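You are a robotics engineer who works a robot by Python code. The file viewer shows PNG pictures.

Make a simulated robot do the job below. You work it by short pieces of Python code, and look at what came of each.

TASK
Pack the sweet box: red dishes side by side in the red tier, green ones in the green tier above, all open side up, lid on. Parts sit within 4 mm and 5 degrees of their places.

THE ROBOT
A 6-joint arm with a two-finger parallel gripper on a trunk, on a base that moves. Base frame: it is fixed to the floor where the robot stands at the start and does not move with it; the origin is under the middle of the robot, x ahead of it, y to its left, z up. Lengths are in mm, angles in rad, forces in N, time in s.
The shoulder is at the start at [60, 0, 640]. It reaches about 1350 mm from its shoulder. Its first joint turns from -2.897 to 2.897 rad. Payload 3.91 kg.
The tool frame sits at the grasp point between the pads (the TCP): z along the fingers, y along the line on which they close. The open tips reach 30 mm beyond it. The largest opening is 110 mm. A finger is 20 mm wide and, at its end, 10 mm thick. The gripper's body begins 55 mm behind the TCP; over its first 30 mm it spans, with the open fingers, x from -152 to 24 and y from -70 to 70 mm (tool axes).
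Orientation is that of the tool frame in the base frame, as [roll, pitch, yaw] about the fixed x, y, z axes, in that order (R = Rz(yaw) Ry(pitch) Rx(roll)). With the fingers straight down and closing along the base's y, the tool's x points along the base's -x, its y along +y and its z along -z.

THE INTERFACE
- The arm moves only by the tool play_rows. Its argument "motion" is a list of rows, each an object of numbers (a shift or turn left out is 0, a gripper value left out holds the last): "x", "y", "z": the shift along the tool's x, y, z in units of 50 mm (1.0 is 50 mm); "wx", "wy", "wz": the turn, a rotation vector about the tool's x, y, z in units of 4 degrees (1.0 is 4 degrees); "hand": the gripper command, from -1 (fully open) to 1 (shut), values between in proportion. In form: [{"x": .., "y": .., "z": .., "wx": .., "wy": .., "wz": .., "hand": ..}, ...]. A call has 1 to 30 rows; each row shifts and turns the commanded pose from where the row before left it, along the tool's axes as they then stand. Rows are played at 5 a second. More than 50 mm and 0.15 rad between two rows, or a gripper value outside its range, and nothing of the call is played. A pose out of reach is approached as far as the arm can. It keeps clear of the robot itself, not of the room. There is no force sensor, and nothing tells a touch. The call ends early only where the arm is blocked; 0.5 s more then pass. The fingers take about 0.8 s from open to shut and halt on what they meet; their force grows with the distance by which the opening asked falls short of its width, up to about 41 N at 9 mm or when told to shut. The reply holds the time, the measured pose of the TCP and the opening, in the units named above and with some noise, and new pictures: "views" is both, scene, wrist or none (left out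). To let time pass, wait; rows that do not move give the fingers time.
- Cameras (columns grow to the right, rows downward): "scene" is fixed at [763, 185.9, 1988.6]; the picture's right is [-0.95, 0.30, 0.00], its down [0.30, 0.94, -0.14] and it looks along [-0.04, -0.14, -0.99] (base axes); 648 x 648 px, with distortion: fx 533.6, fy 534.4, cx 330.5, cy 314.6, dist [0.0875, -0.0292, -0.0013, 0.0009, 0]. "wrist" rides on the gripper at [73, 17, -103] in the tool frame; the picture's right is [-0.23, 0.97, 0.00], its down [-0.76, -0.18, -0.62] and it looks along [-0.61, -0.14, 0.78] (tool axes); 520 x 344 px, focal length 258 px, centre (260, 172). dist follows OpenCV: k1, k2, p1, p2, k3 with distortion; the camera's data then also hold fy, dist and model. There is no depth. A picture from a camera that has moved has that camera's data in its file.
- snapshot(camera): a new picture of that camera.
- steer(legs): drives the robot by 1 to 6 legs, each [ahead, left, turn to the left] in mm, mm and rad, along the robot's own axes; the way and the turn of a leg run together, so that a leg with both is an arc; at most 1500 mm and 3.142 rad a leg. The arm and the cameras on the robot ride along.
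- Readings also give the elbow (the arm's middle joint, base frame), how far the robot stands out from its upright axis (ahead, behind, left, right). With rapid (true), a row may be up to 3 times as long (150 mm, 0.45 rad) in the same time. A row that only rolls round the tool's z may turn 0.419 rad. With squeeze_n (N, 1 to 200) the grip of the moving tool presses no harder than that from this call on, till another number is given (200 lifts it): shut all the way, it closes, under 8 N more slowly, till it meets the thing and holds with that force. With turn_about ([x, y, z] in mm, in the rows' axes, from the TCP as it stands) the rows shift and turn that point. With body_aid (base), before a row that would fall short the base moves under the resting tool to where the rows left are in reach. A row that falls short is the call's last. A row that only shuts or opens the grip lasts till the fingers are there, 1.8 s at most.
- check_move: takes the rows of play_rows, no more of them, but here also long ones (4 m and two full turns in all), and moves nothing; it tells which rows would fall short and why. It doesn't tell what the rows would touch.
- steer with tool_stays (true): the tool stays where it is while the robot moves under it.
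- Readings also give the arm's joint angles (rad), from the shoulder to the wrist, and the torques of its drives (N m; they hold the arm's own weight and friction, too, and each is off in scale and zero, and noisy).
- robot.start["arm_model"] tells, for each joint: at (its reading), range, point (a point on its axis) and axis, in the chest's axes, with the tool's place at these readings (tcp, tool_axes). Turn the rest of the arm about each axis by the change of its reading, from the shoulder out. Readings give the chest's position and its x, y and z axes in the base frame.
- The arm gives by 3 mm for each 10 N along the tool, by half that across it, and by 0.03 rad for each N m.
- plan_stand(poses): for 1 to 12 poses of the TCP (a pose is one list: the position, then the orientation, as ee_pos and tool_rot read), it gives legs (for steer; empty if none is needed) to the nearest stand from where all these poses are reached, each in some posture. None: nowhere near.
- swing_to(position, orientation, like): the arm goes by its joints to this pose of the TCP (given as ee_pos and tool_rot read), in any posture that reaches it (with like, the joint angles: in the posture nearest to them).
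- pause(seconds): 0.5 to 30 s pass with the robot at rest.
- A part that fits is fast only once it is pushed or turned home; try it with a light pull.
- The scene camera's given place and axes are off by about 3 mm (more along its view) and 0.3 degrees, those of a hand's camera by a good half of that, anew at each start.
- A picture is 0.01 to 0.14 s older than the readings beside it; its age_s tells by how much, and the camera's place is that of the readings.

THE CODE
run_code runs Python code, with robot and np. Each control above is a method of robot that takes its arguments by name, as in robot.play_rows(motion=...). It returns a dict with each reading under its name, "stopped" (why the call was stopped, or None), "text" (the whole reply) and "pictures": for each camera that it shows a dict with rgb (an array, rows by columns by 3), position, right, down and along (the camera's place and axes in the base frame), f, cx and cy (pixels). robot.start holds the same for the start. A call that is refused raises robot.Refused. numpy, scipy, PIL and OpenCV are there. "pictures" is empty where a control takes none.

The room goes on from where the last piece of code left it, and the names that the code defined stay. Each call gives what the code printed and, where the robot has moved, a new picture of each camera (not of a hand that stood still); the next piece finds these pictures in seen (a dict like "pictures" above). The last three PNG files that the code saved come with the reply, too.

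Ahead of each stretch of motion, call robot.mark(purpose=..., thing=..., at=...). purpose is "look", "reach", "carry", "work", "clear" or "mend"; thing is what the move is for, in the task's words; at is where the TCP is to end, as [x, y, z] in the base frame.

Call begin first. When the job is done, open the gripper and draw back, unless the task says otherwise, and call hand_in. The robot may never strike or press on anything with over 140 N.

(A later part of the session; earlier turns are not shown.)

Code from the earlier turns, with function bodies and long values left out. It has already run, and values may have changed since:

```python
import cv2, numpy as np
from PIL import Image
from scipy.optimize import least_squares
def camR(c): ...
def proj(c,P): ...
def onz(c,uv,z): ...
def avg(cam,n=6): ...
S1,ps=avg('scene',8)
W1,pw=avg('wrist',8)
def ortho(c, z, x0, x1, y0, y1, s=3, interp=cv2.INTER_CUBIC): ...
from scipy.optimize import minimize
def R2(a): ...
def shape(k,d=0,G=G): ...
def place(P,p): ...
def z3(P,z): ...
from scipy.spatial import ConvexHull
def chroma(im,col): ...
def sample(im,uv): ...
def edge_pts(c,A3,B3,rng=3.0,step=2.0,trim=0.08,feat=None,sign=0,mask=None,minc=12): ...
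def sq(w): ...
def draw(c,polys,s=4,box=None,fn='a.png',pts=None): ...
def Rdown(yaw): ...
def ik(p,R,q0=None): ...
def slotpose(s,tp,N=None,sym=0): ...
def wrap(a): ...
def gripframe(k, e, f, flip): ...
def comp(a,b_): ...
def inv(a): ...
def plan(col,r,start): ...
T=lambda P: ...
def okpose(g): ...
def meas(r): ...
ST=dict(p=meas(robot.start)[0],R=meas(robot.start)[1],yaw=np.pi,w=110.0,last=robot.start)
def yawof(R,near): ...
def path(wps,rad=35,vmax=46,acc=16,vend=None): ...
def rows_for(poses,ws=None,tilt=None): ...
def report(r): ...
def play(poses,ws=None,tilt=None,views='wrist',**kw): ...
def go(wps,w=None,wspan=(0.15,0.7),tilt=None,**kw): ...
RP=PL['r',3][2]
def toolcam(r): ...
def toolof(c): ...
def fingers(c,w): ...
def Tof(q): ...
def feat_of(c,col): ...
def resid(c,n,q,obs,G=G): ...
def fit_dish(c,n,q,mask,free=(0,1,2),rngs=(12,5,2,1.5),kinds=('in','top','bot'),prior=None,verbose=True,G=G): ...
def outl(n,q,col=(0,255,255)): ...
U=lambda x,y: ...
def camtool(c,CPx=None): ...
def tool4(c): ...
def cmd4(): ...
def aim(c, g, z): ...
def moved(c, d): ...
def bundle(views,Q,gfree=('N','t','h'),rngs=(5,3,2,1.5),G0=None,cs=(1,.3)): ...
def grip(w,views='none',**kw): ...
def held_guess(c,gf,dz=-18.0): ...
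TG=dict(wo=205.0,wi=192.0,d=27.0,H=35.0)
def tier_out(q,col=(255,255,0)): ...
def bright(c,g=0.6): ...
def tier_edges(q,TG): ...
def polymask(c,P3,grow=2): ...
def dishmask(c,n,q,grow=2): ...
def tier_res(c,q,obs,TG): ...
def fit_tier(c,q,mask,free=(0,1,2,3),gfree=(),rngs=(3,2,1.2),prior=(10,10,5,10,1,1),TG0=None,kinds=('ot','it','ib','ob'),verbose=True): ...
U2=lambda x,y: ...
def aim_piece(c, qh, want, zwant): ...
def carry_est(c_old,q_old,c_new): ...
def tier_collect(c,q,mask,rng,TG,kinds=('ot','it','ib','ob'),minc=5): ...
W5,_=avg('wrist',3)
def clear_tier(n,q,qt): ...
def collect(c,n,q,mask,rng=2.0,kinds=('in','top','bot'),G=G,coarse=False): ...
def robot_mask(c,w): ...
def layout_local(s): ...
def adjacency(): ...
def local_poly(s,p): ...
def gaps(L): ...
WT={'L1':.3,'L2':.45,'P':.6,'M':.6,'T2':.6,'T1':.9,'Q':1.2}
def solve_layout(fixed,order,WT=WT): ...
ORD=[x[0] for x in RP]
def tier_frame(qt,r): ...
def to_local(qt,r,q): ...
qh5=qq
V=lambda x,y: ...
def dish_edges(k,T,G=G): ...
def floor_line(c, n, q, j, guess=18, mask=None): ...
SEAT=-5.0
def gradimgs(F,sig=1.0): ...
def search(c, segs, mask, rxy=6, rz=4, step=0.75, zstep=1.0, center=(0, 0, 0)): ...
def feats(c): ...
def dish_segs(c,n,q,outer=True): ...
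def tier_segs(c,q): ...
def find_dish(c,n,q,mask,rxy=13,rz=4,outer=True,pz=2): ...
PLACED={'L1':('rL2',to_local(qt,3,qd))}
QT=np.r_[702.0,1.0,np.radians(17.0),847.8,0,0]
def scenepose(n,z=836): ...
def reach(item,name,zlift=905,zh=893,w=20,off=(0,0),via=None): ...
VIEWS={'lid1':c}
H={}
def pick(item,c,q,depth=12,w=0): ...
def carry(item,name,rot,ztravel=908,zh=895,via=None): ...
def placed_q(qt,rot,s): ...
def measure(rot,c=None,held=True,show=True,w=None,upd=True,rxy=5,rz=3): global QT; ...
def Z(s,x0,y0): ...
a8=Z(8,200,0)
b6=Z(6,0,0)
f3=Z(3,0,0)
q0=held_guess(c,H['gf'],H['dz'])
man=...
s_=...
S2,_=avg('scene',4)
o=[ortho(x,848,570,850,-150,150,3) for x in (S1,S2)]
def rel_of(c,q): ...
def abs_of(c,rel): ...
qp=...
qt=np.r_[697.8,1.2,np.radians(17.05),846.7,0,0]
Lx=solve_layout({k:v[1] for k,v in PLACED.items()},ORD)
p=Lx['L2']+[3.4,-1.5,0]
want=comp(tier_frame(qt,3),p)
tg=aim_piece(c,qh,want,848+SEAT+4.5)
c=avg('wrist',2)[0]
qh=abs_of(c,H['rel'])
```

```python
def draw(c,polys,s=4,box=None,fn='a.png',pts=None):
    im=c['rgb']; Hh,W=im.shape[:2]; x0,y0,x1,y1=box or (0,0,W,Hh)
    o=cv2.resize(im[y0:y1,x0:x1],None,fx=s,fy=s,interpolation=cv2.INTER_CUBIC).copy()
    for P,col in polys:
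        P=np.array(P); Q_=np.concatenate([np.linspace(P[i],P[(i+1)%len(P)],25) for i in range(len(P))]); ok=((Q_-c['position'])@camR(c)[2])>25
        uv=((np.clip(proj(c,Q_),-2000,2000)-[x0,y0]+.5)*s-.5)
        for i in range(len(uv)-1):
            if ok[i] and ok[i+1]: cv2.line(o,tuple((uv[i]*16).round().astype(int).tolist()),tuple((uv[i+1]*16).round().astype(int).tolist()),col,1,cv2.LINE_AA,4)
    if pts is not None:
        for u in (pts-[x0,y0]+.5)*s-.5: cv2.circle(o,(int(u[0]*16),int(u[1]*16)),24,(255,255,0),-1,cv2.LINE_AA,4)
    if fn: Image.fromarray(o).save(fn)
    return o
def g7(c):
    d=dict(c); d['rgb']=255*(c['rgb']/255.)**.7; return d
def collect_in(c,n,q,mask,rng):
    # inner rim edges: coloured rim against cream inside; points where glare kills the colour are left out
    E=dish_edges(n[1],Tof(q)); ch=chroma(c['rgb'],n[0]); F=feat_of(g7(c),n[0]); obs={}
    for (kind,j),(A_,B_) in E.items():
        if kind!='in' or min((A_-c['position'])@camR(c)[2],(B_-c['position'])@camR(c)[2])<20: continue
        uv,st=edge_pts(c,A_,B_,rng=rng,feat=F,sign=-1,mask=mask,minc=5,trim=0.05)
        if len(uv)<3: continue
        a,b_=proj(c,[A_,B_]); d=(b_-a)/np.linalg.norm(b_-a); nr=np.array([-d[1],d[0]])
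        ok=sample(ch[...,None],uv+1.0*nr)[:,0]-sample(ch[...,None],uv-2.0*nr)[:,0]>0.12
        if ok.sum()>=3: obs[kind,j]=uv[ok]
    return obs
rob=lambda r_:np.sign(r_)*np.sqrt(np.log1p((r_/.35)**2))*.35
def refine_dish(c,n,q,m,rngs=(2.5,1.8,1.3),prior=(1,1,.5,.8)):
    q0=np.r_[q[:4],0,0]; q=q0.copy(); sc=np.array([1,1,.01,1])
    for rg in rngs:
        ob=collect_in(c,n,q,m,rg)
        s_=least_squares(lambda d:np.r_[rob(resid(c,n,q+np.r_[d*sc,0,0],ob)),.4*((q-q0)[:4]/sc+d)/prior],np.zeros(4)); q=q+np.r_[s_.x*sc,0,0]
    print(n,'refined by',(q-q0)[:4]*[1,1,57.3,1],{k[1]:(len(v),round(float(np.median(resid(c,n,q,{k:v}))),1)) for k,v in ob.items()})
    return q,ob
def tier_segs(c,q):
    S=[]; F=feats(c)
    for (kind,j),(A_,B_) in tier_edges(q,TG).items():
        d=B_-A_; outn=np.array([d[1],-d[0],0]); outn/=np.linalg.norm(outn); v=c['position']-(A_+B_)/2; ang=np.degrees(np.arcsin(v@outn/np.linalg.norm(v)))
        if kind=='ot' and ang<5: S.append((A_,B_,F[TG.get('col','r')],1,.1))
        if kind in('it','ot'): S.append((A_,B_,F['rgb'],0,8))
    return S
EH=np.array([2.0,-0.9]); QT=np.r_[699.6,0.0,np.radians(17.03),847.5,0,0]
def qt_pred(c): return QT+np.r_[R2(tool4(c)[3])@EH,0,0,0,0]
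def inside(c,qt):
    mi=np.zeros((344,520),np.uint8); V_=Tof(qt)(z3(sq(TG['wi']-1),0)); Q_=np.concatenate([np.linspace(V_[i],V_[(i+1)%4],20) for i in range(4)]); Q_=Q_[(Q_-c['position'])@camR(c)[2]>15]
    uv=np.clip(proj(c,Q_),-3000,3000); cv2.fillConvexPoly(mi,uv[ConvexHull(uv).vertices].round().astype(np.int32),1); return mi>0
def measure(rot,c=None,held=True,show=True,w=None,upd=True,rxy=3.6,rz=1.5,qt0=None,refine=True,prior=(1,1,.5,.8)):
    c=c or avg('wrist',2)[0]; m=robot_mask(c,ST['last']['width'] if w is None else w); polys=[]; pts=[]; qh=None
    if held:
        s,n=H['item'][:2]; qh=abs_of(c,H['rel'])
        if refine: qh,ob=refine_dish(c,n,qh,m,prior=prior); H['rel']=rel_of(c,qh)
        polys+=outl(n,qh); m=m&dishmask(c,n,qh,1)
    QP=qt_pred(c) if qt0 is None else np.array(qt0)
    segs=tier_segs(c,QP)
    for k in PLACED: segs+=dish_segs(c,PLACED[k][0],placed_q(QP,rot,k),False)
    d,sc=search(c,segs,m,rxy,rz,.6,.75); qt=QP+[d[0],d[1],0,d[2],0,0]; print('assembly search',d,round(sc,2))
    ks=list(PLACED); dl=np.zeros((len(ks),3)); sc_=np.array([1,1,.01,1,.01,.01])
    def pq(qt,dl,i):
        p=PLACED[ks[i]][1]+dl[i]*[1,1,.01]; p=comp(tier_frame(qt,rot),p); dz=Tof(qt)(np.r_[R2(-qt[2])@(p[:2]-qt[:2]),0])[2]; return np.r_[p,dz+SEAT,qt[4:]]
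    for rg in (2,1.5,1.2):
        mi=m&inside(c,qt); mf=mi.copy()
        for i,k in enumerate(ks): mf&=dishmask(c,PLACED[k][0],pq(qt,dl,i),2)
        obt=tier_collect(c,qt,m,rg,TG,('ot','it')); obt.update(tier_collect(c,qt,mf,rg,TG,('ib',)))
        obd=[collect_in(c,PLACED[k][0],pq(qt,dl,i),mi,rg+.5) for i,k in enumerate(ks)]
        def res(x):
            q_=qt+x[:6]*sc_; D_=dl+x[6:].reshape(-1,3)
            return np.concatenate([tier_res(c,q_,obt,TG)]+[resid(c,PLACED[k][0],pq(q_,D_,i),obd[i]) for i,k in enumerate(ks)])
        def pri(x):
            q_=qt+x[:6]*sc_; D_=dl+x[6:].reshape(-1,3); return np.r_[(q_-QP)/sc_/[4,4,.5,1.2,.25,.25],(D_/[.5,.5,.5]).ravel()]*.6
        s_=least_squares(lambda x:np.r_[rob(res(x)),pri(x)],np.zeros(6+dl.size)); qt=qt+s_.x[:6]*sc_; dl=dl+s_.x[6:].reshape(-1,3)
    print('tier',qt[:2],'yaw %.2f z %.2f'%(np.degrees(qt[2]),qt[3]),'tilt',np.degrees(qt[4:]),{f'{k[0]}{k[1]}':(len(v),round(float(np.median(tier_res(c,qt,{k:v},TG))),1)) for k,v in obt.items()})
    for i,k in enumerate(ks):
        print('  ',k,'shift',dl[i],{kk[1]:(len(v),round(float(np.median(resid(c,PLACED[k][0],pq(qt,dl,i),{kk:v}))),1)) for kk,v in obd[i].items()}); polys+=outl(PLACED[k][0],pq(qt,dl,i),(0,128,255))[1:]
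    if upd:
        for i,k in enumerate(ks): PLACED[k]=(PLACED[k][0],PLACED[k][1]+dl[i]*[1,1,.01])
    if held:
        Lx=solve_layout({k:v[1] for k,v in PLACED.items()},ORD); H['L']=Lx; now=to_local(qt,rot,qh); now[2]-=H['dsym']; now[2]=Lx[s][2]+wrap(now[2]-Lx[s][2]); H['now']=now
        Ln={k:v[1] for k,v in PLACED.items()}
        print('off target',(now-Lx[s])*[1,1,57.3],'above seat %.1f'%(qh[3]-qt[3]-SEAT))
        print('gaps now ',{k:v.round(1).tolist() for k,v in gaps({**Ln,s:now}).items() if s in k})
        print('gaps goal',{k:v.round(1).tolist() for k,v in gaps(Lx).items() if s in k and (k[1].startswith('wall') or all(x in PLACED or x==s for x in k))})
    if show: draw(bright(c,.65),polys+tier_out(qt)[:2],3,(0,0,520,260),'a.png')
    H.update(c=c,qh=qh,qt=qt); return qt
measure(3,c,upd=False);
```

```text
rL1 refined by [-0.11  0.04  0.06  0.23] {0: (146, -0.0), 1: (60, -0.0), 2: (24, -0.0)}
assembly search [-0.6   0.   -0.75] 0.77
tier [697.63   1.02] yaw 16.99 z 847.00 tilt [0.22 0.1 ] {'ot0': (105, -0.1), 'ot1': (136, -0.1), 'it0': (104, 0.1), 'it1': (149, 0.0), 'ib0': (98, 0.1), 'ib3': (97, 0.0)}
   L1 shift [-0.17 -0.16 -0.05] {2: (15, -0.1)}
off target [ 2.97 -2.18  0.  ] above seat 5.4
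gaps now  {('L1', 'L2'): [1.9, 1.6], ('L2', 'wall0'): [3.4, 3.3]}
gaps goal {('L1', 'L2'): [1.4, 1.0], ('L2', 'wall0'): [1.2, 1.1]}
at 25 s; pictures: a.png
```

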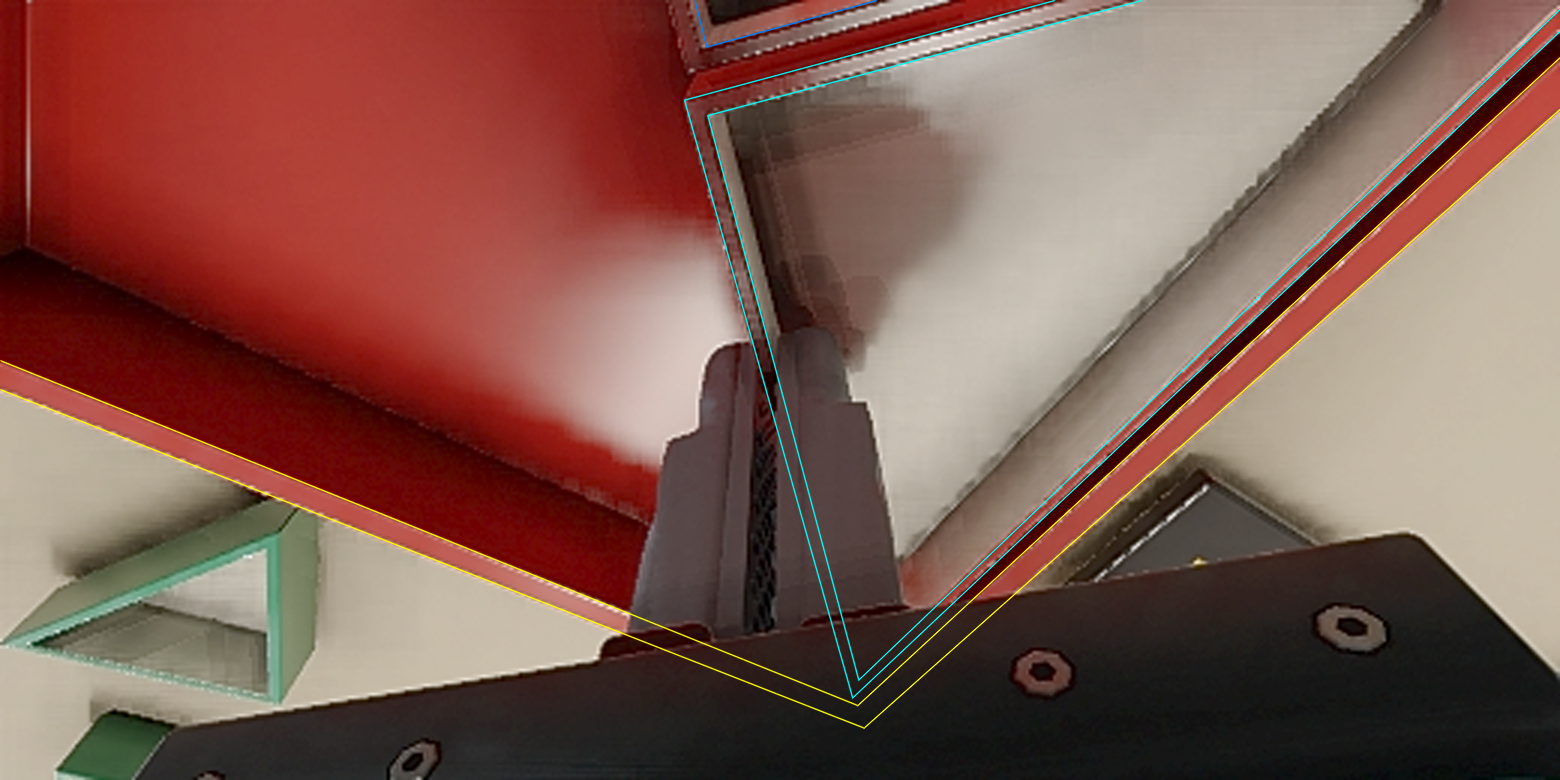

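```python
def nominal(s): return slotpose(s,np.zeros(3),N=191.0)
def solve_layout(fixed,order,WT=WT):
    free=[s for s in order if s not in fixed]; L0={s:nominal(s) for s in free}; L0.update(fixed)
    def cons(x):
        L=dict(L0)
        for i,s in enumerate(free): L[s]=L0[s]+np.r_[x[3*i:3*i+2],x[3*i+2]*.01]
        g=gaps(L); v=[];w=[]
        for (a,b_),gg in g.items():
            late=a if b_.startswith('wall') else max(a,b_,key=order.index)
            if a in fixed and (b_ in fixed or b_.startswith('wall')): continue
            if late in fixed: late=a if a not in fixed else b_
            v+=list(gg); w+=[WT[late]]*2
        for s in free:
            V=local_poly(s,L[s]); v+=list((TG['wi']/2-np.abs(V)).min(1)); w+=[WT[s]]*len(V)
        return np.array(v),np.array(w),L
    n=3*len(free); v0,w,_=cons(np.zeros(n)); J=np.array([(cons(np.eye(n)[i]*.05)[0]-v0)/.05 for i in range(n)]).T
    pen=lambda x:(np.maximum(np.hypot(x[0::3],x[1::3])-1.0,0)**2).sum()*3+.02*(x**2).sum()
    s=minimize(lambda x:np.log(np.exp(-4*(v0+J@x)/w).sum())+.05*(x[2::3]**2).sum()+pen(x),np.zeros(n),method='BFGS')
    return cons(s.x)[2]
WT.update(L2=.45,P=.7,M=.7,T2=.7,T1=.95,Q=1.1)
Lx=solve_layout({k:v[1] for k,v in PLACED.items()},ORD)
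for s in ORD: print(s,(Lx[s]-layout_local(s))*[1,1,57.3],(Lx[s]-nominal(s))[:2])
print({k:v.round(1).tolist() for k,v in gaps(Lx).items()})
# sizes of the small dishes seen in the earlier wrist pictures
for c_,w_,ns in ((W1,110,['gT1','gQ']),(H['c'],2,['gT1'])):
    for n in ns: 
        q_,ob=find_dish(c_,n,np.r_[scenepose(n),835],robot_mask(c_,w_),rxy=7,rz=4,pz=20)
```

```text
L1 [-1.04 -0.21 -0.2 ] [-0.7  -0.21]
L2 [-0.89  0.87 -0.02] [-0.89  0.53]
P [-0.68 -0.61 -0.18] [-0.55 -0.23]
T2 [0.45 1.29 0.02] [0.03 1.04]
M [ 0.35 -0.47 -0.09] [ 0.02 -0.13]
T1 [-0.25 -0.25 -0.14] [-0.25 -0.08]
Q [ 0.04  0.52 -0.05] [-0.21  0.52]
{('L1', 'wall0'): [1.4, 0.8], ('L1', 'P'): [2.0, 2.0], ('L1', 'T1'): [2.0, 1.9], ('L1', 'L2'): [2.4, 2.0], ('L2', 'wall0'): [1.3, 1.2], ('L2', 'T2'): [2.0, 2.0], ('L2', 'Q'): [2.3, 2.3], ('P', 'wall0'): [1.7, 1.4], ('P', 'M'): [1.9, 1.8], ('P', 'T1'): [1.9, 1.8], ('M', 'Q'): [2.4, 2.3], ('M', 'wall1'): [1.8, 1.6], ('M', 'wall2'): [1.8, 1.7], ('T1', 'Q'): [2.2, 2.1], ('T2', 'wall0'): [1.7, 1.7], ('T2', 'Q'): [2.2, 2.3]}
search [-5.  3.  0.] 0.31
gT1 xy [ 689.12 -176.9 ] yaw -108.19 z 847.79 tilt [0. 0.] mad 0.30 {'in0': 25, 'in1': 7, 'top1': 18, 'in2': 7, 'top2': 16}
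search [-2.  3. -4.] 0.3
gQ xy [ 735.54 -282.95] yaw -68.02 z 842.45 tilt [0. 0.] mad 0.35 {'in0': 15, 'in1': 5, 'top1': 16, 'in2': 3, 'top2': 16, 'in3': 15}
search [-4.  1. -2.] 0.38
gT1 xy [ 698.58 -177.55] yaw -108.65 z 835.15 tilt [0. 0.] mad 0.22 {'in0': 28, 'in1': 17, 'top1': 46, 'in2': 19}
at 25 s; pictures: none, as the robot has not moved
```

```python
def target_for(rot,extra=(0,0,0)):
    s=H['item'][0]; Lx=solve_layout({k:v[1] for k,v in PLACED.items()},ORD); p=Lx[s]+extra; p[2]+=H['dsym']; return comp(tier_frame(H['qt'],rot),p)
def setdown(rot,name,above=0.0,w=13,zclear=905):
    c,qh,qt=H['c'],H['qh'],H['qt']; s,n=H['item'][:2]
    tg=aim_piece(c,qh,target_for(rot),qt[3]+SEAT+above); d=tg-cmd4(); print('move',d*[1,1,1,57.3])
    c4=cmd4(); poses=np.array([np.r_[c4[:2]+d[:2]*.7,c4[2]+d[2]*.2,c4[3]+d[3]*.7],np.r_[tg[:2],c4[2]+d[2]*.6,tg[3]],tg,tg])
    r=play(poses); ca=r['pictures']['wrist']
    robot.mark(purpose='clear',thing=name,at=[float(tg[0]),float(tg[1]),float(zclear)])
    r=grip(w,views='wrist')
    measure(rot,prior=(1.5,1.5,1,1.5)); PLACED[s]=(n,H['now']); print('from nominal',(H['now']-nominal(s))*[1,1,57.3])
setdown(3,'second red large triangle dish',above=0.2)
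```

```text
move [ 1.58  1.96 -5.17  0.02]
t 25.9 pos [750.1 -23.  858.4] err [ 0.36 -0.77  2.52] rot err deg [-0.03  0.02 -0.03] w 2.1 stopped None tq [2.74, -34.74, -0.2, -22.13, 0.79, -0.56, -0.42]
t 26.4 pos [749.4 -22.6 858.2] err [-0.34 -0.37  2.32] rot err deg [ 0.11  0.14 -0.03] w 12.9 stopped None tq [1.59, -35.3, -0.6, -20.4, 0.54, -0.25, -0.36]
rL1 refined by [-1.   -0.02 -0.    0.3 ] {0: (137, -0.0), 1: (66, -0.0), 2: (42, 0.0)}
assembly search [-1.2  1.2  1.5] 0.78
tier [699.42   1.06] yaw 16.94 z 847.36 tilt [0.11 0.09] {'ot0': (97, -0.1), 'ot1': (133, 0.1), 'it0': (98, 0.0), 'it1': (132, -0.1), 'ib0': (111, 0.0)}
   L1 shift [-0.17 -0.17 -0.06] {2: (15, 0.0)}
off target [0.67 0.1  0.13] above seat 0.5
gaps now  {('L1', 'L2'): [3.3, 2.5], ('L2', 'wall0'): [1.0, 1.3]}
gaps goal {('L1', 'L2'): [2.7, 2.2], ('L2', 'wall0'): [1.3, 1.2]}
from nominal [-0.23  0.63  0.11]
at 26 s; pictures: scene, wrist, a.png
```

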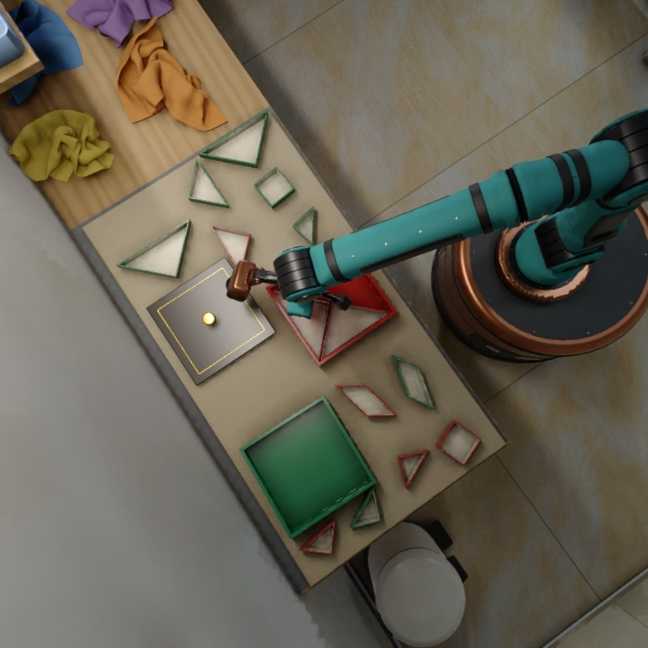

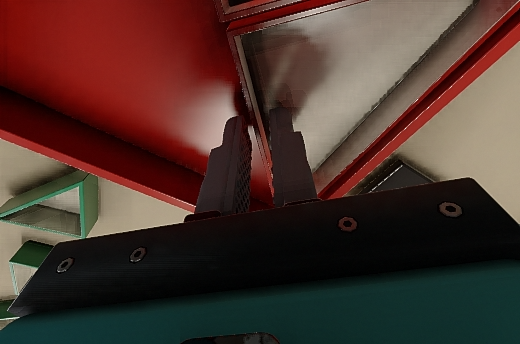

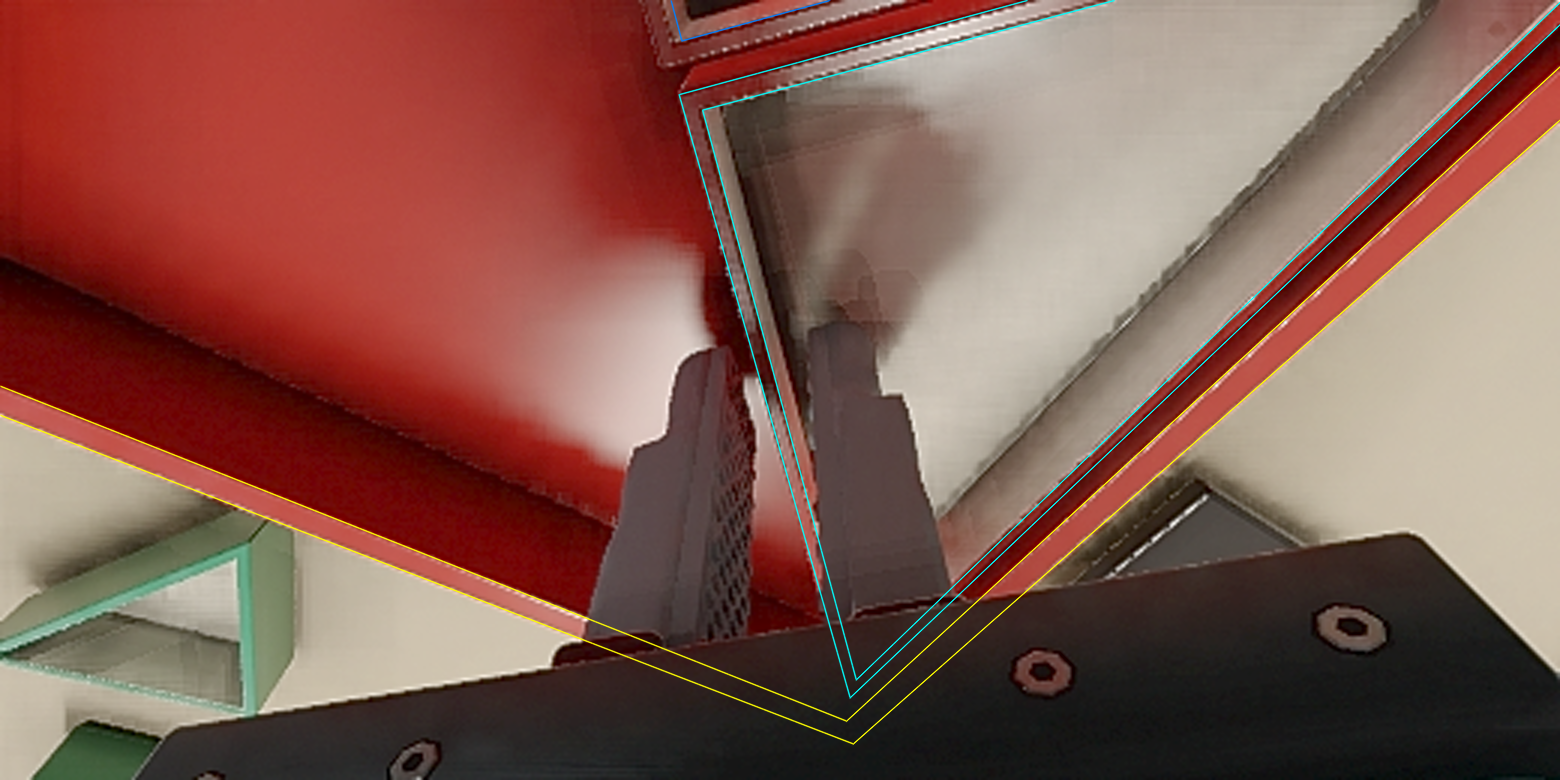

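```python
c,q=reach(RP[2],'red parallelogram dish',zlift=903,zh=890,w=18)
```

```text
t 29.1 pos [718.8 228.1 889.6] err [-1.89  0.92 -0.4 ] rot err deg [-0.17 -0.05  0.  ] w 18.4 stopped None tq [3.12, -35.36, -0.16, -21.07, 0.55, -0.12, -0.42]
search [-3.  3.  0.] 0.56
rP xy [693.51 229.45] yaw 119.18 z 836.90 tilt [0. 0.] mad 0.21 {'in0': 59, 'top0': 62, 'in1': 52, 'in2': 78, 'top2': 81, 'in3': 8, 'top3': 8}
vs scene [-2.78  2.97] 0.6344132616408815
at 29 s; pictures: scene, wrist, a.png
```

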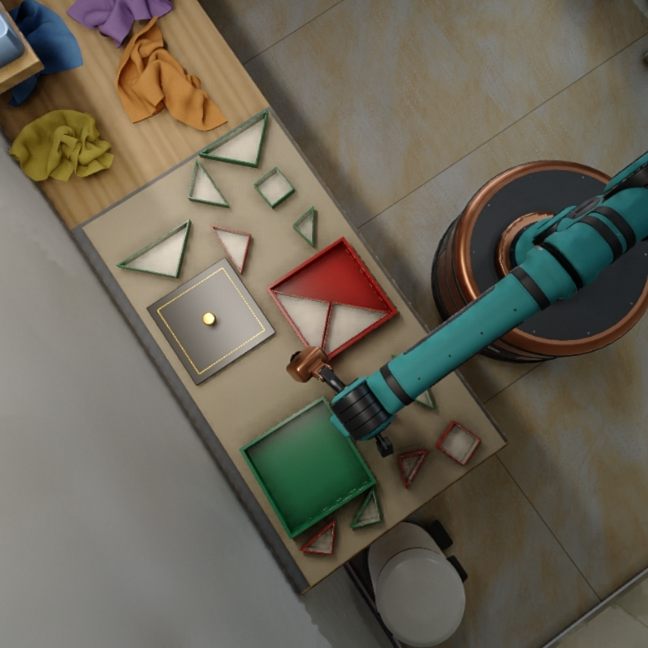

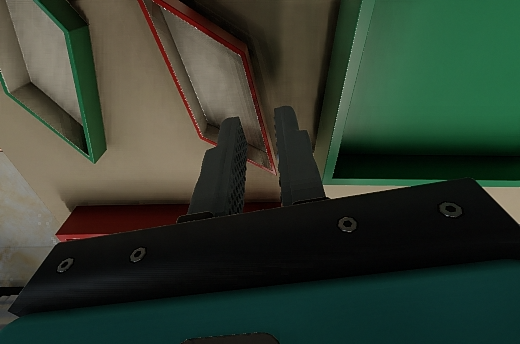

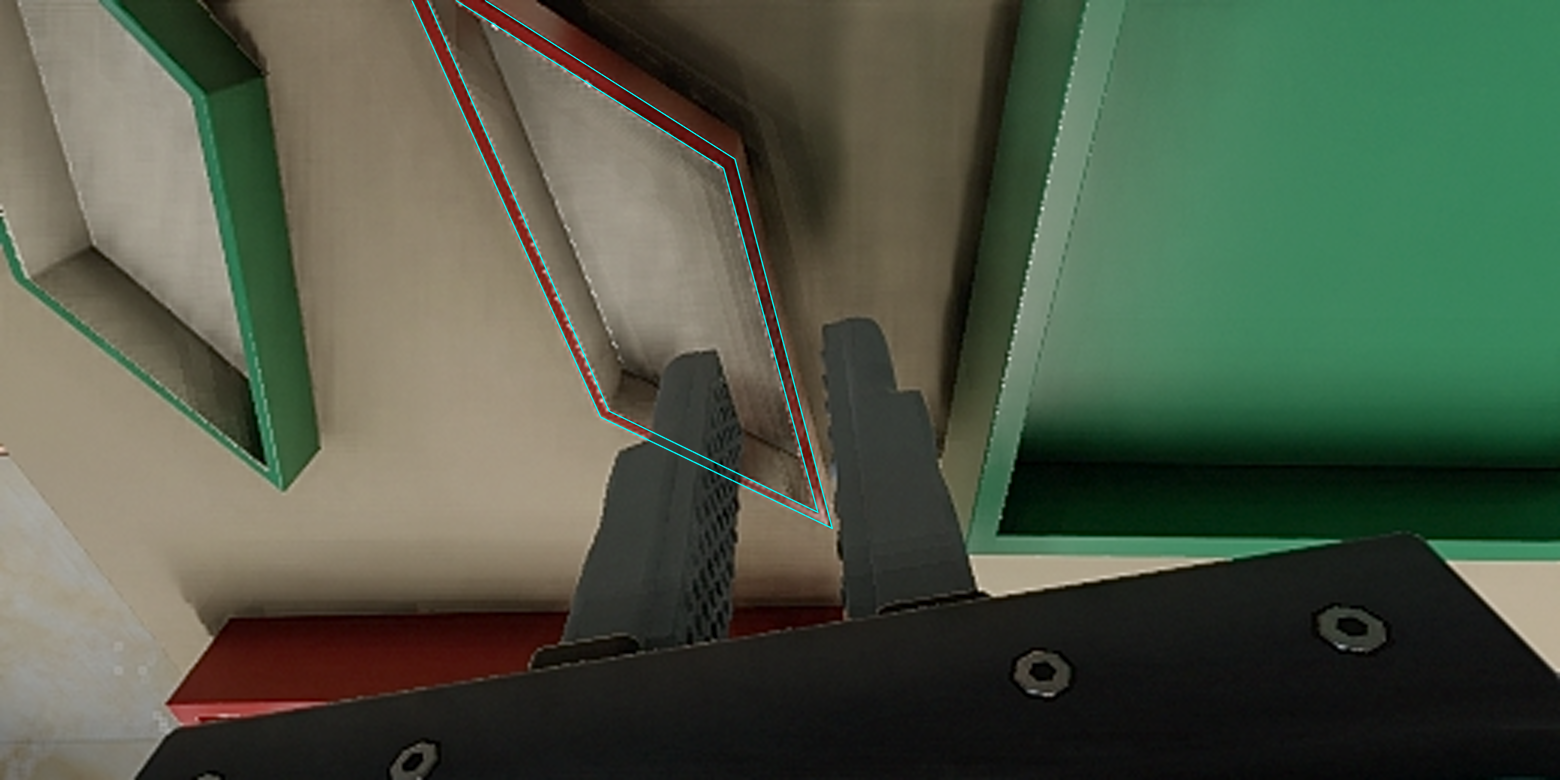

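```python
VIEWS['gt1']=c
def pick(item,c,q,depth=12,w=0):
    s,n,e,f,sym,flip,a,bb=item; gf=gripframe(s[0],e,f,flip); g=comp(q[:3],gf); tg=aim(c,g,q[3]+30-depth); print('corr',(tg-cmd4())*[1,1,1,57.3])
    r=go([(tg[0],tg[1],tg[2]+depth+8,tg[3]),tg],rad=8,vmax=25,acc=12); cp=H['pre']=r['pictures']['wrist']
    qp,ob=find_dish(cp,n,q,robot_mask(cp,r['width']),rxy=3,rz=0,pz=1.5); rel=rel_of(cp,qp); ig=inv(gf); print('pre rel',rel,ig)
    if np.abs(rel[:2]-ig[:2]).max()>4 or abs(rel[3]+30-depth)>3.5: raise RuntimeError('check the grip first')
    r=grip(w); H.update(item=item,gf=gf,dz=-(30-depth),rel=np.r_[rel[0],ig[1]-0.2,ig[2],rel[3]]); return r
r=pick(RP[2],c,q)
r=carry(RP[2],'red parallelogram dish',3,ztravel=906,zh=894)
measure(3,upd=False);
```

```text
corr [ -2.29   0.72 -36.66   0.53]
t 30.4 pos [716.4 228.2 854. ] err [-2.01  0.29  0.66] rot err deg [-0.07  0.   -0.12] w 18.4 stopped None tq [2.26, -35.11, -0.18, -21.09, 0.38, -0.12, -0.29]
search [-2. -1.  0.] 0.62
rP xy [691.87 227.96] yaw 119.05 z 836.38 tilt [0. 0.] mad 0.19 {'in0': 63, 'top0': 63, 'in1': 75, 'in2': 93, 'top2': 102, 'in3': 15, 'top3': 16}
pre rel [ 10.76  21.91   0.   -19.43] [11.05 21.77 -0.  ]
t 30.9 pos [716.9 228.1 853.6] err [-1.51  0.19  0.26] rot err deg [-0.04  0.08 -0.01] w 1.8 stopped None tq [3.3, -35.33, -0.33, -20.88, 0.33, -0.15, -0.39]
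t 33.2 pos [646.2  -2.8 897. ] err [-1.6  -0.76  3.  ] rot err deg [ 0.14 -0.05  0.  ] w 1.8 stopped None tq [2.97, -25.76, -0.27, -20.92, 0.43, -0.24, -0.38]
rP refined by [-0.02  0.45 -0.26  1.53] {0: (10, 0.1), 1: (72, -0.1), 2: (94, 0.1), 3: (3, -1.2)}
assembly search [ 3.  -3.6 -1.5] 0.58
tier [702.59  -0.77] yaw 16.93 z 846.36 tilt [0.28 0.01] {'ot1': (48, 1.0), 'it1': (99, -0.0), 'ib0': (61, -0.1)}
   L1 shift [ 0.91 -0.2   0.19] {1: (86, 0.0), 2: (87, 0.0)}
   L2 shift [ 0.13  0.28 -0.82] {0: (112, -0.0), 2: (65, 0.1)}
off target [-0.82 -3.68 -0.15] above seat 39.5
gaps now  {('L1', 'P'): [4.0, 4.1], ('P', 'wall0'): [-1.8, -2.3]}
gaps goal {('L1', 'P'): [2.2, 2.1], ('P', 'wall0'): [1.7, 1.4]}
at 33 s; pictures: scene, wrist, a.png
```

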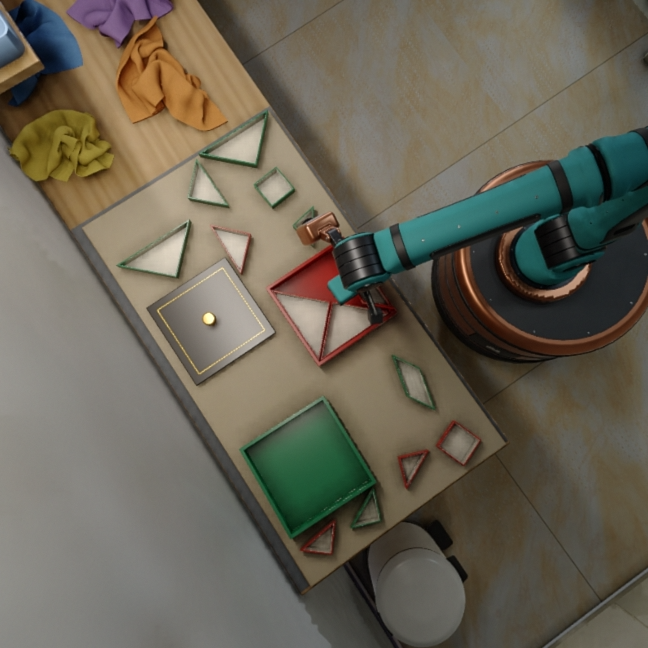

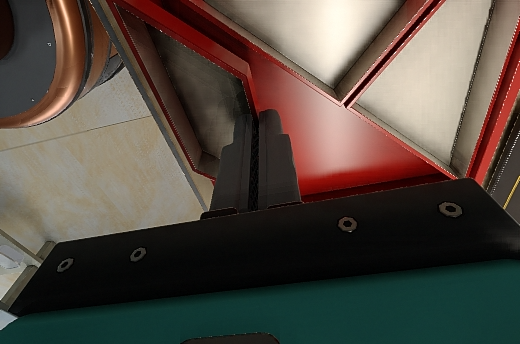

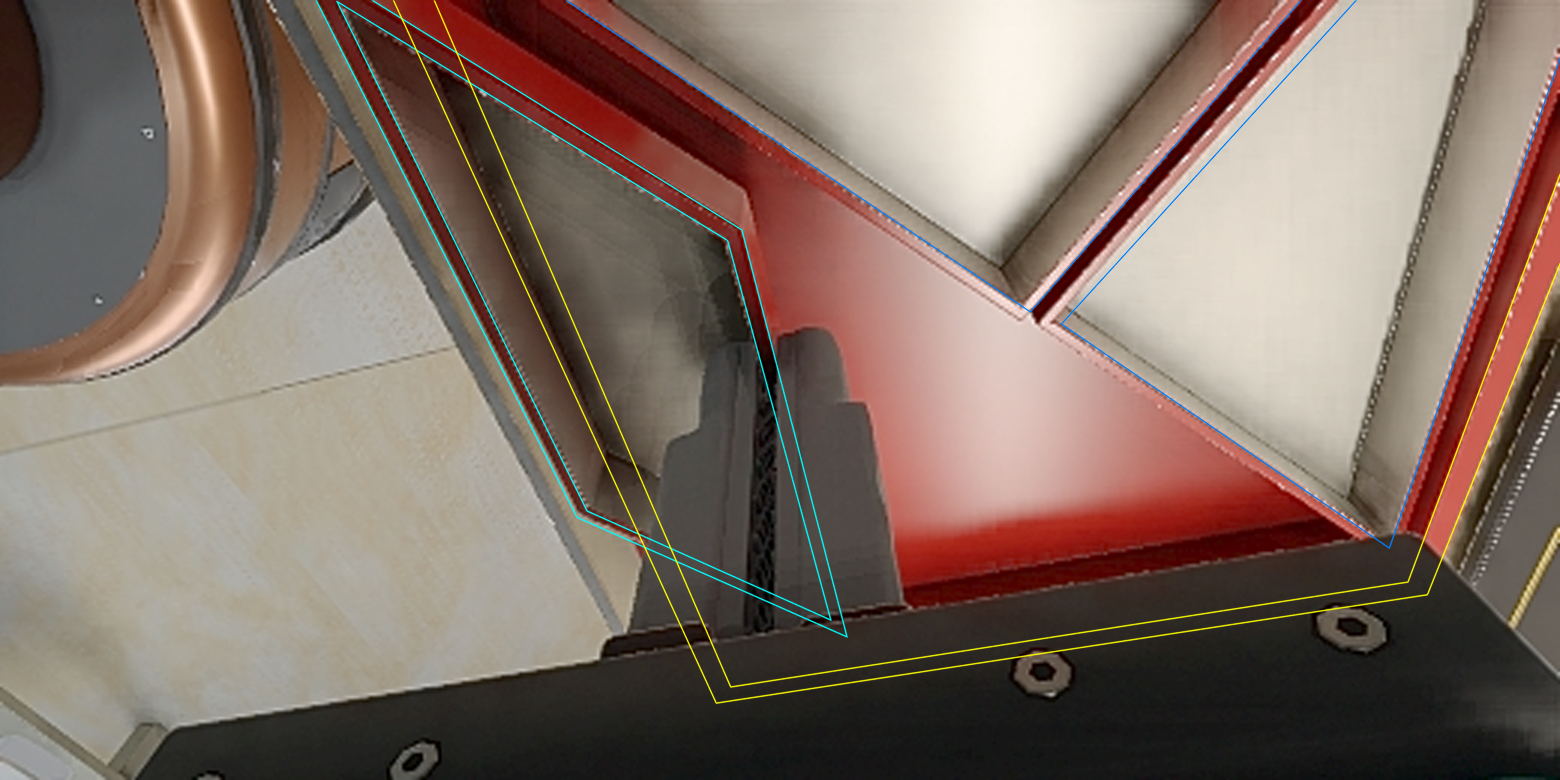

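```python
c=H['c']; QP=qt_pred(c); print(QP,tool4(c),cmd4())
pl=tier_out(QP)[:2]+sum([outl(PLACED[k][0],placed_q(QP,3,k),(0,128,255))[1:] for k in PLACED],[])
draw(bright(c,.65),pl,6,(260,0,520,200),'a.png'); draw(bright(c,.65),[],6,(260,0,520,200),'b.png');
```

```text
[699.88   2.18   0.3  847.5    0.     0.  ] [646.77  -3.2  898.74   1.87] [647.8   -2.04 894.     1.86]
at 33 s; pictures: a.png, b.png
```

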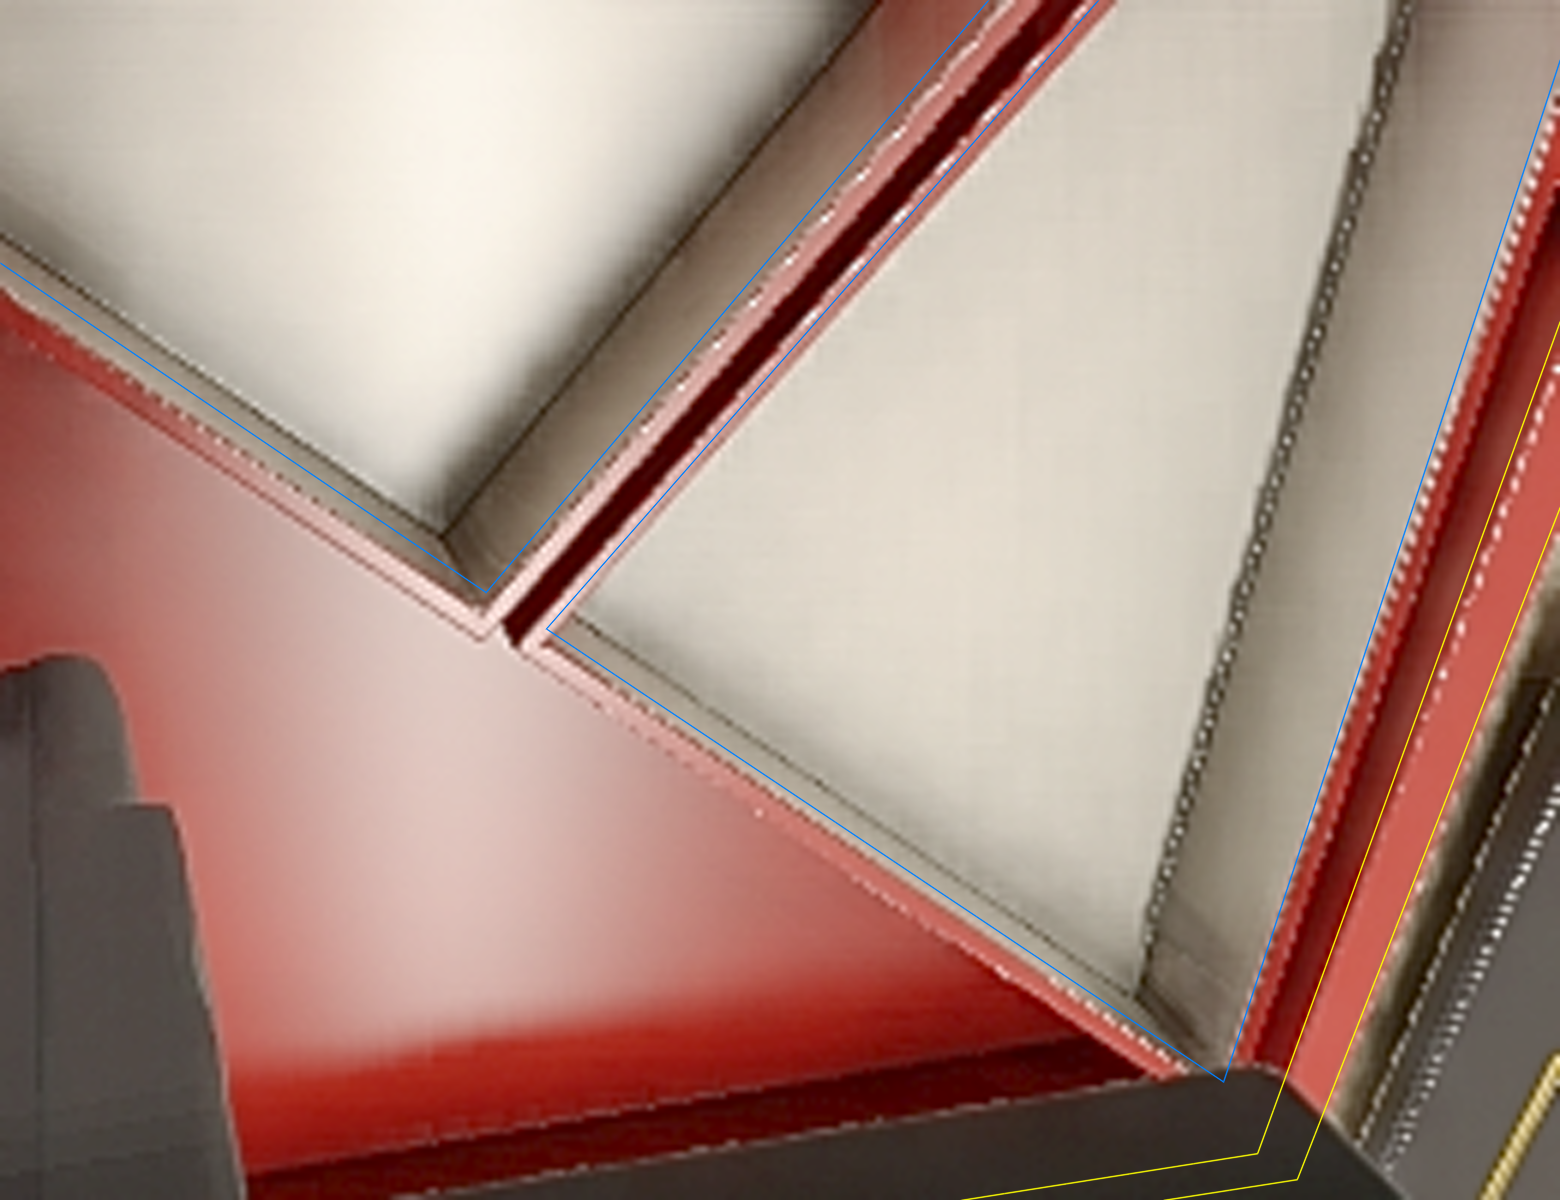

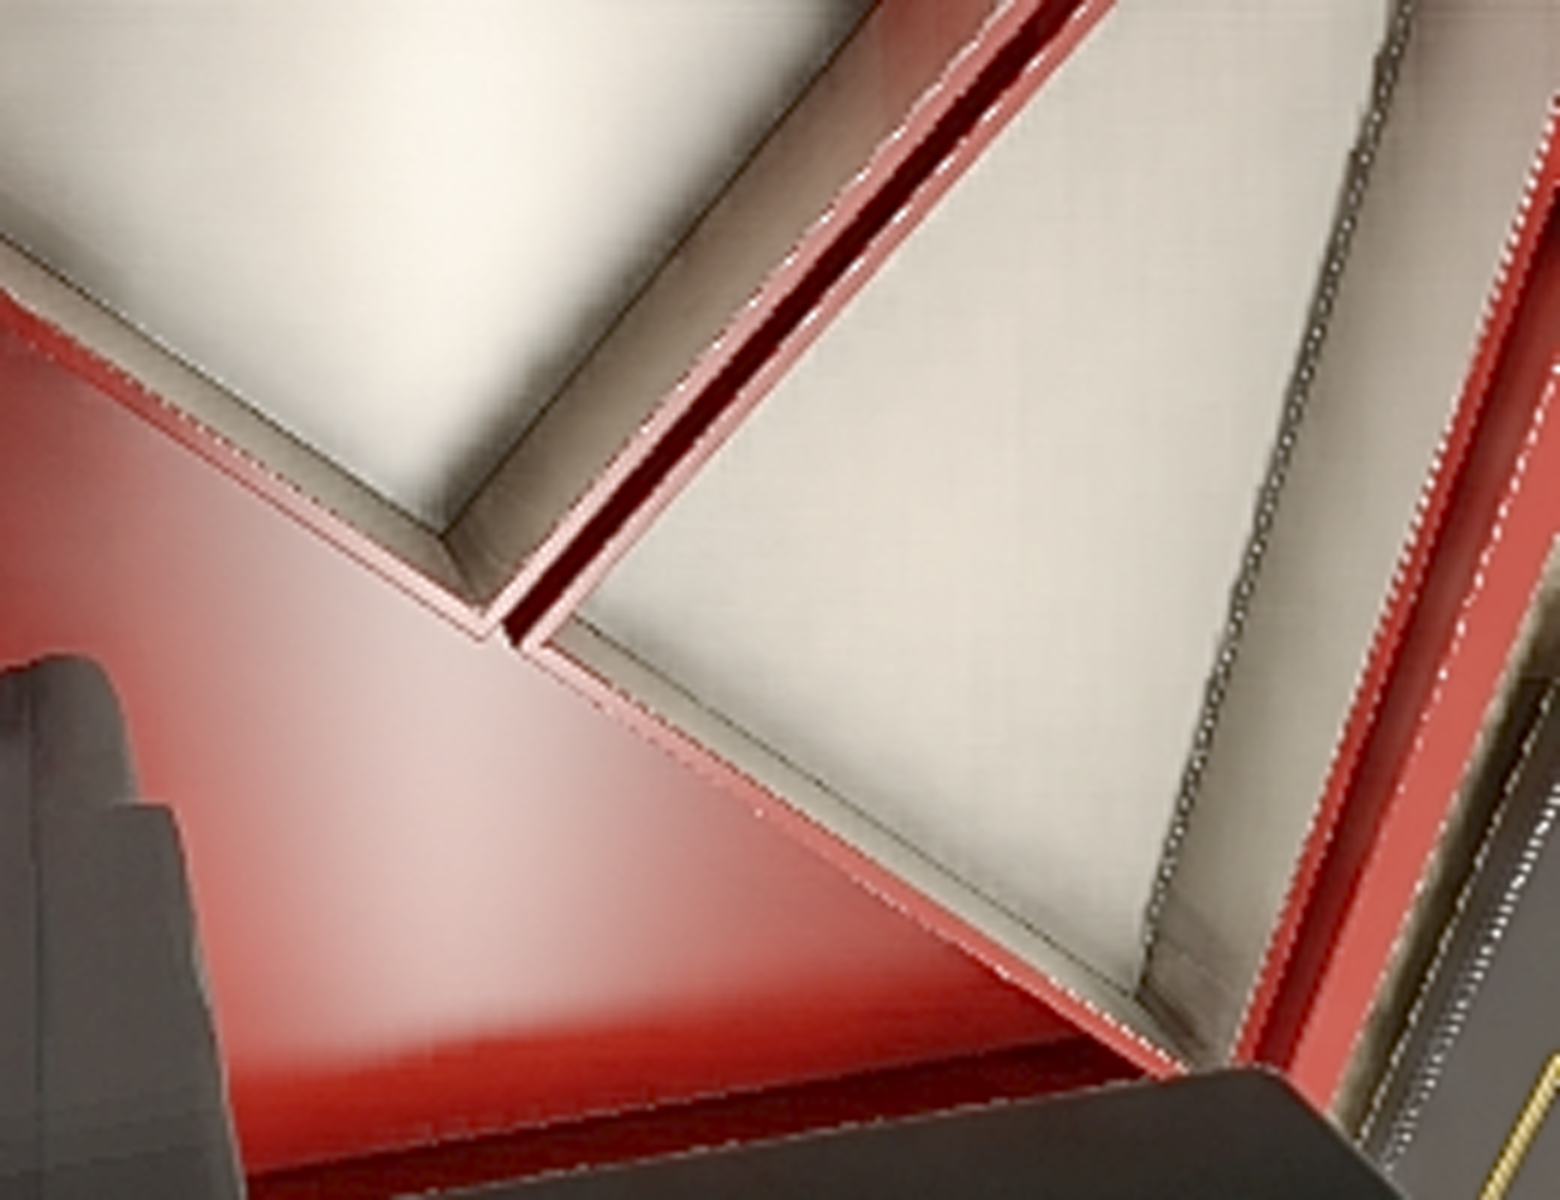

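```python
def colf(c,col):
    im=c['rgb'].astype(float); return im[...,0]-1.09*im[...,1] if col=='r' else im[...,1]-im[...,0]/1.07
def feats(c):
    if '_f2' not in c or c['_f2'][0] is not c['rgb']:
        im=255*(c['rgb']/255.)**.7
        c['_f2']=(c['rgb'],dict(r=gradimgs(-np.clip(chroma(c['rgb'],'r'),.12,.4)*3),g=gradimgs(-np.clip(chroma(c['rgb'],'g'),-.05,.22)*3),rgb=np.stack([gradimgs(im[...,k]) for k in range(3)],2)))
    return c['_f2'][1]
def collect_in(c,n,q,mask,rng):
    E=dish_edges(n[1],Tof(q)); F=colf(c,n[0]); ch=chroma(c['rgb'],n[0]); obs={}
    for (kind,j),(A_,B_) in E.items():
        if kind!='in' or min((A_-c['position'])@camR(c)[2],(B_-c['position'])@camR(c)[2])<20: continue
        uv,st=edge_pts(c,A_,B_,rng=rng,feat=F,sign=1,mask=mask,minc=4,trim=0.05)
        if len(uv)<3: continue
        a,b_=proj(c,[A_,B_]); d=(b_-a)/np.linalg.norm(b_-a); nr=np.array([-d[1],d[0]])
        ok=sample(ch[...,None],uv-2.0*nr)[:,0]<(.4 if n[0]=='r' else .2)
        if ok.sum()>=3: obs[kind,j]=uv[ok]
    return obs
measure(3,c,upd=False);
# same feature on the earlier, hand-checked picture, to see that it agrees
q_,_=refine_dish(W5,'rL2',qh5,robot_mask(W5,2),prior=(3,3,2,3))
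```

```text
rP refined by [-0.04 -0.21  0.18 -0.42] {0: (10, 0.1), 1: (51, 0.1), 2: (80, -0.0), 3: (3, -0.9)}
assembly search [-0.6 -0.6  1.5] 0.57
tier [699.5    1.24] yaw 16.98 z 849.11 tilt [0.19 0.03] {'ot1': (57, 0.8), 'it1': (101, -0.0), 'ib0': (61, 0.0)}
   L1 shift [ 0.16 -0.54  0.47] {1: (85, -0.1), 2: (47, -0.0)}
   L2 shift [ 0.01  0.3  -0.61] {0: (114, -0.1), 1: (90, -0.1), 2: (66, 0.0)}
off target [ 2.13 -1.4  -0.02] above seat 36.3
gaps now  {('L1', 'P'): [4.6, 4.6], ('P', 'wall0'): [0.3, 0.0]}
gaps goal {('L1', 'P'): [2.2, 2.1], ('P', 'wall0'): [1.7, 1.4]}
rL2 refined by [-0.23 -0.03  0.02 -0.19] {0: (135, -0.1), 1: (27, -0.0), 2: (42, 0.0)}
at 33 s; pictures: a.png
```

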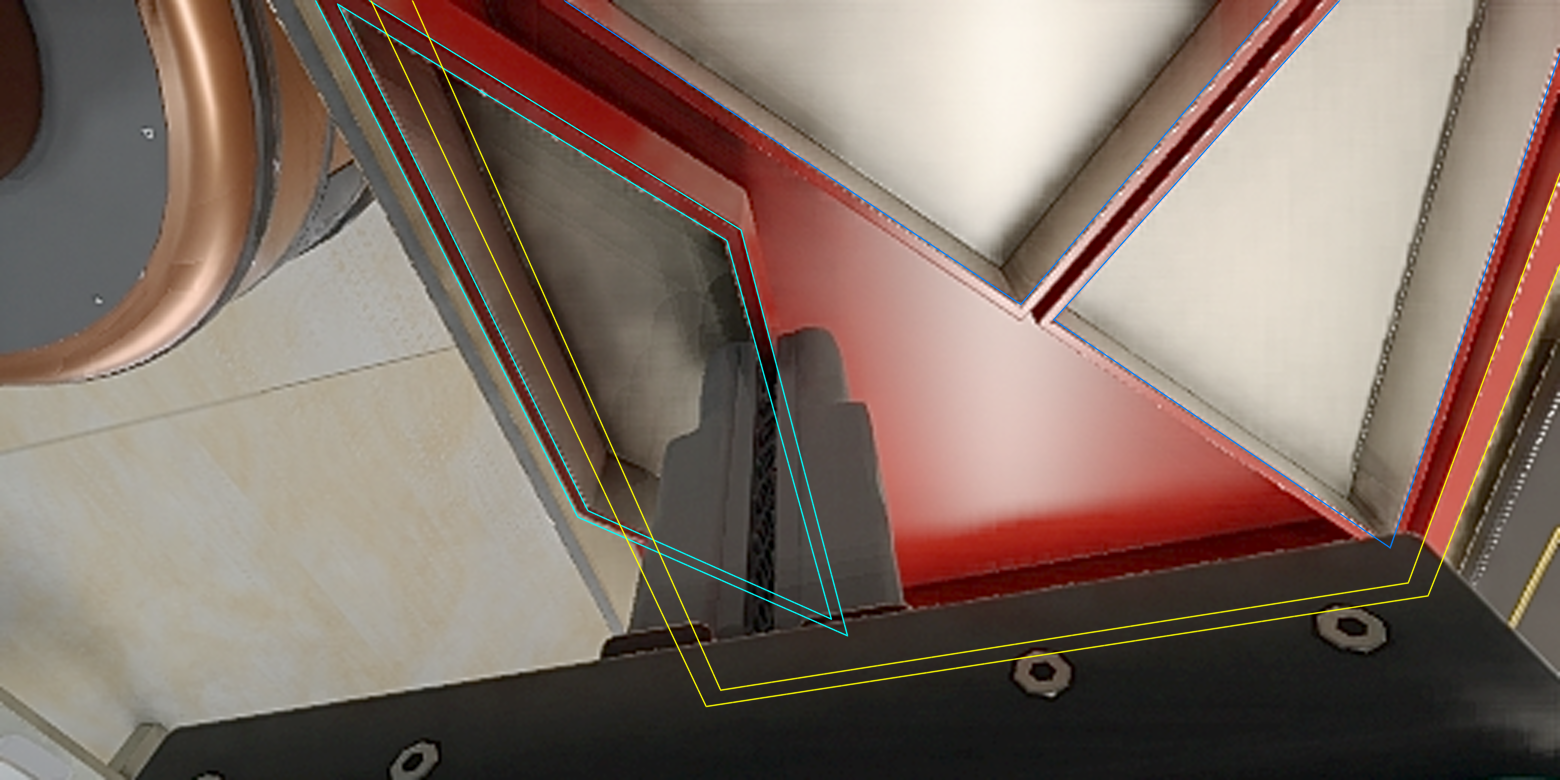

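```python
measure(3,c,show=False)
def lower(rot,extra=(0,0,0),above=4.5,**kw):
    c,qh,qt=H['c'],H['qh'],H['qt']
    tg=aim_piece(c,qh,target_for(rot,extra),qt[3]+SEAT+above); c4=cmd4(); print('move',(tg-c4)*[1,1,1,57.3])
    r=go([(tg[0],tg[1],c4[2]-4,tg[3]),tg],rad=3,vmax=16,acc=8)
    return measure(rot,**kw)
lower(3,(2.0,0.8,0),above=5.5);
```

```text
rP refined by [-0.02 -0.01  0.01 -0.06] {0: (10, 0.1), 1: (51, -0.0), 2: (80, -0.0), 3: (3, -0.9)}
assembly search [-0.6 -0.6  1.5] 0.57
tier [699.5    1.24] yaw 16.98 z 849.11 tilt [0.19 0.03] {'ot1': (57, 0.8), 'it1': (101, -0.0), 'ib0': (61, 0.0)}
   L1 shift [ 0.16 -0.54  0.47] {1: (85, -0.1), 2: (47, -0.0)}
   L2 shift [ 0.01  0.3  -0.61] {0: (114, -0.1), 1: (90, -0.1), 2: (66, 0.0)}
off target [ 1.8  -1.36 -0.07] above seat 36.3
gaps now  {('L1', 'P'): [3.8, 4.0], ('P', 'wall0'): [0.3, 0.0]}
gaps goal {('L1', 'P'): [1.6, 1.8], ('P', 'wall0'): [1.6, 1.4]}
move [  2.13   0.47 -30.76   0.07]
t 34.4 pos [647.4  -2.7 864.2] err [-2.53 -1.13  0.96] rot err deg [ 0.14 -0.05 -0.07] w 1.8 stopped None tq [2.56, -25.45, -0.08, -20.82, 0.34, -0.19, -0.3]
rP refined by [ 0.01  0.02  0.13 -0.  ] {1: (45, -0.0)}
assembly search [ 0.6 -0.6  0. ] 0.6
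tier [700.35   0.69] yaw 17.25 z 846.83 tilt [ 0.11 -0.25] {'ot1': (18, 0.9), 'ot3': (107, -0.1), 'it1': (35, -0.1), 'it3': (26, 0.2)}
   L1 shift [ 0.17  0.29 -0.14] {1: (106, 0.0), 2: (94, 0.4)}
   L2 shift [-0.15 -0.05  0.29] {0: (49, 0.1), 1: (123, 0.0), 2: (42, 0.1)}
off target [ 1.06 -0.01 -0.04] above seat 6.1
gaps now  {('L1', 'P'): [2.4, 2.6], ('P', 'wall0'): [1.7, 1.4]}
gaps goal {('L1', 'P'): [1.7, 1.8], ('P', 'wall0'): [1.6, 1.4]}
at 34 s; pictures: scene, wrist, a.png
```

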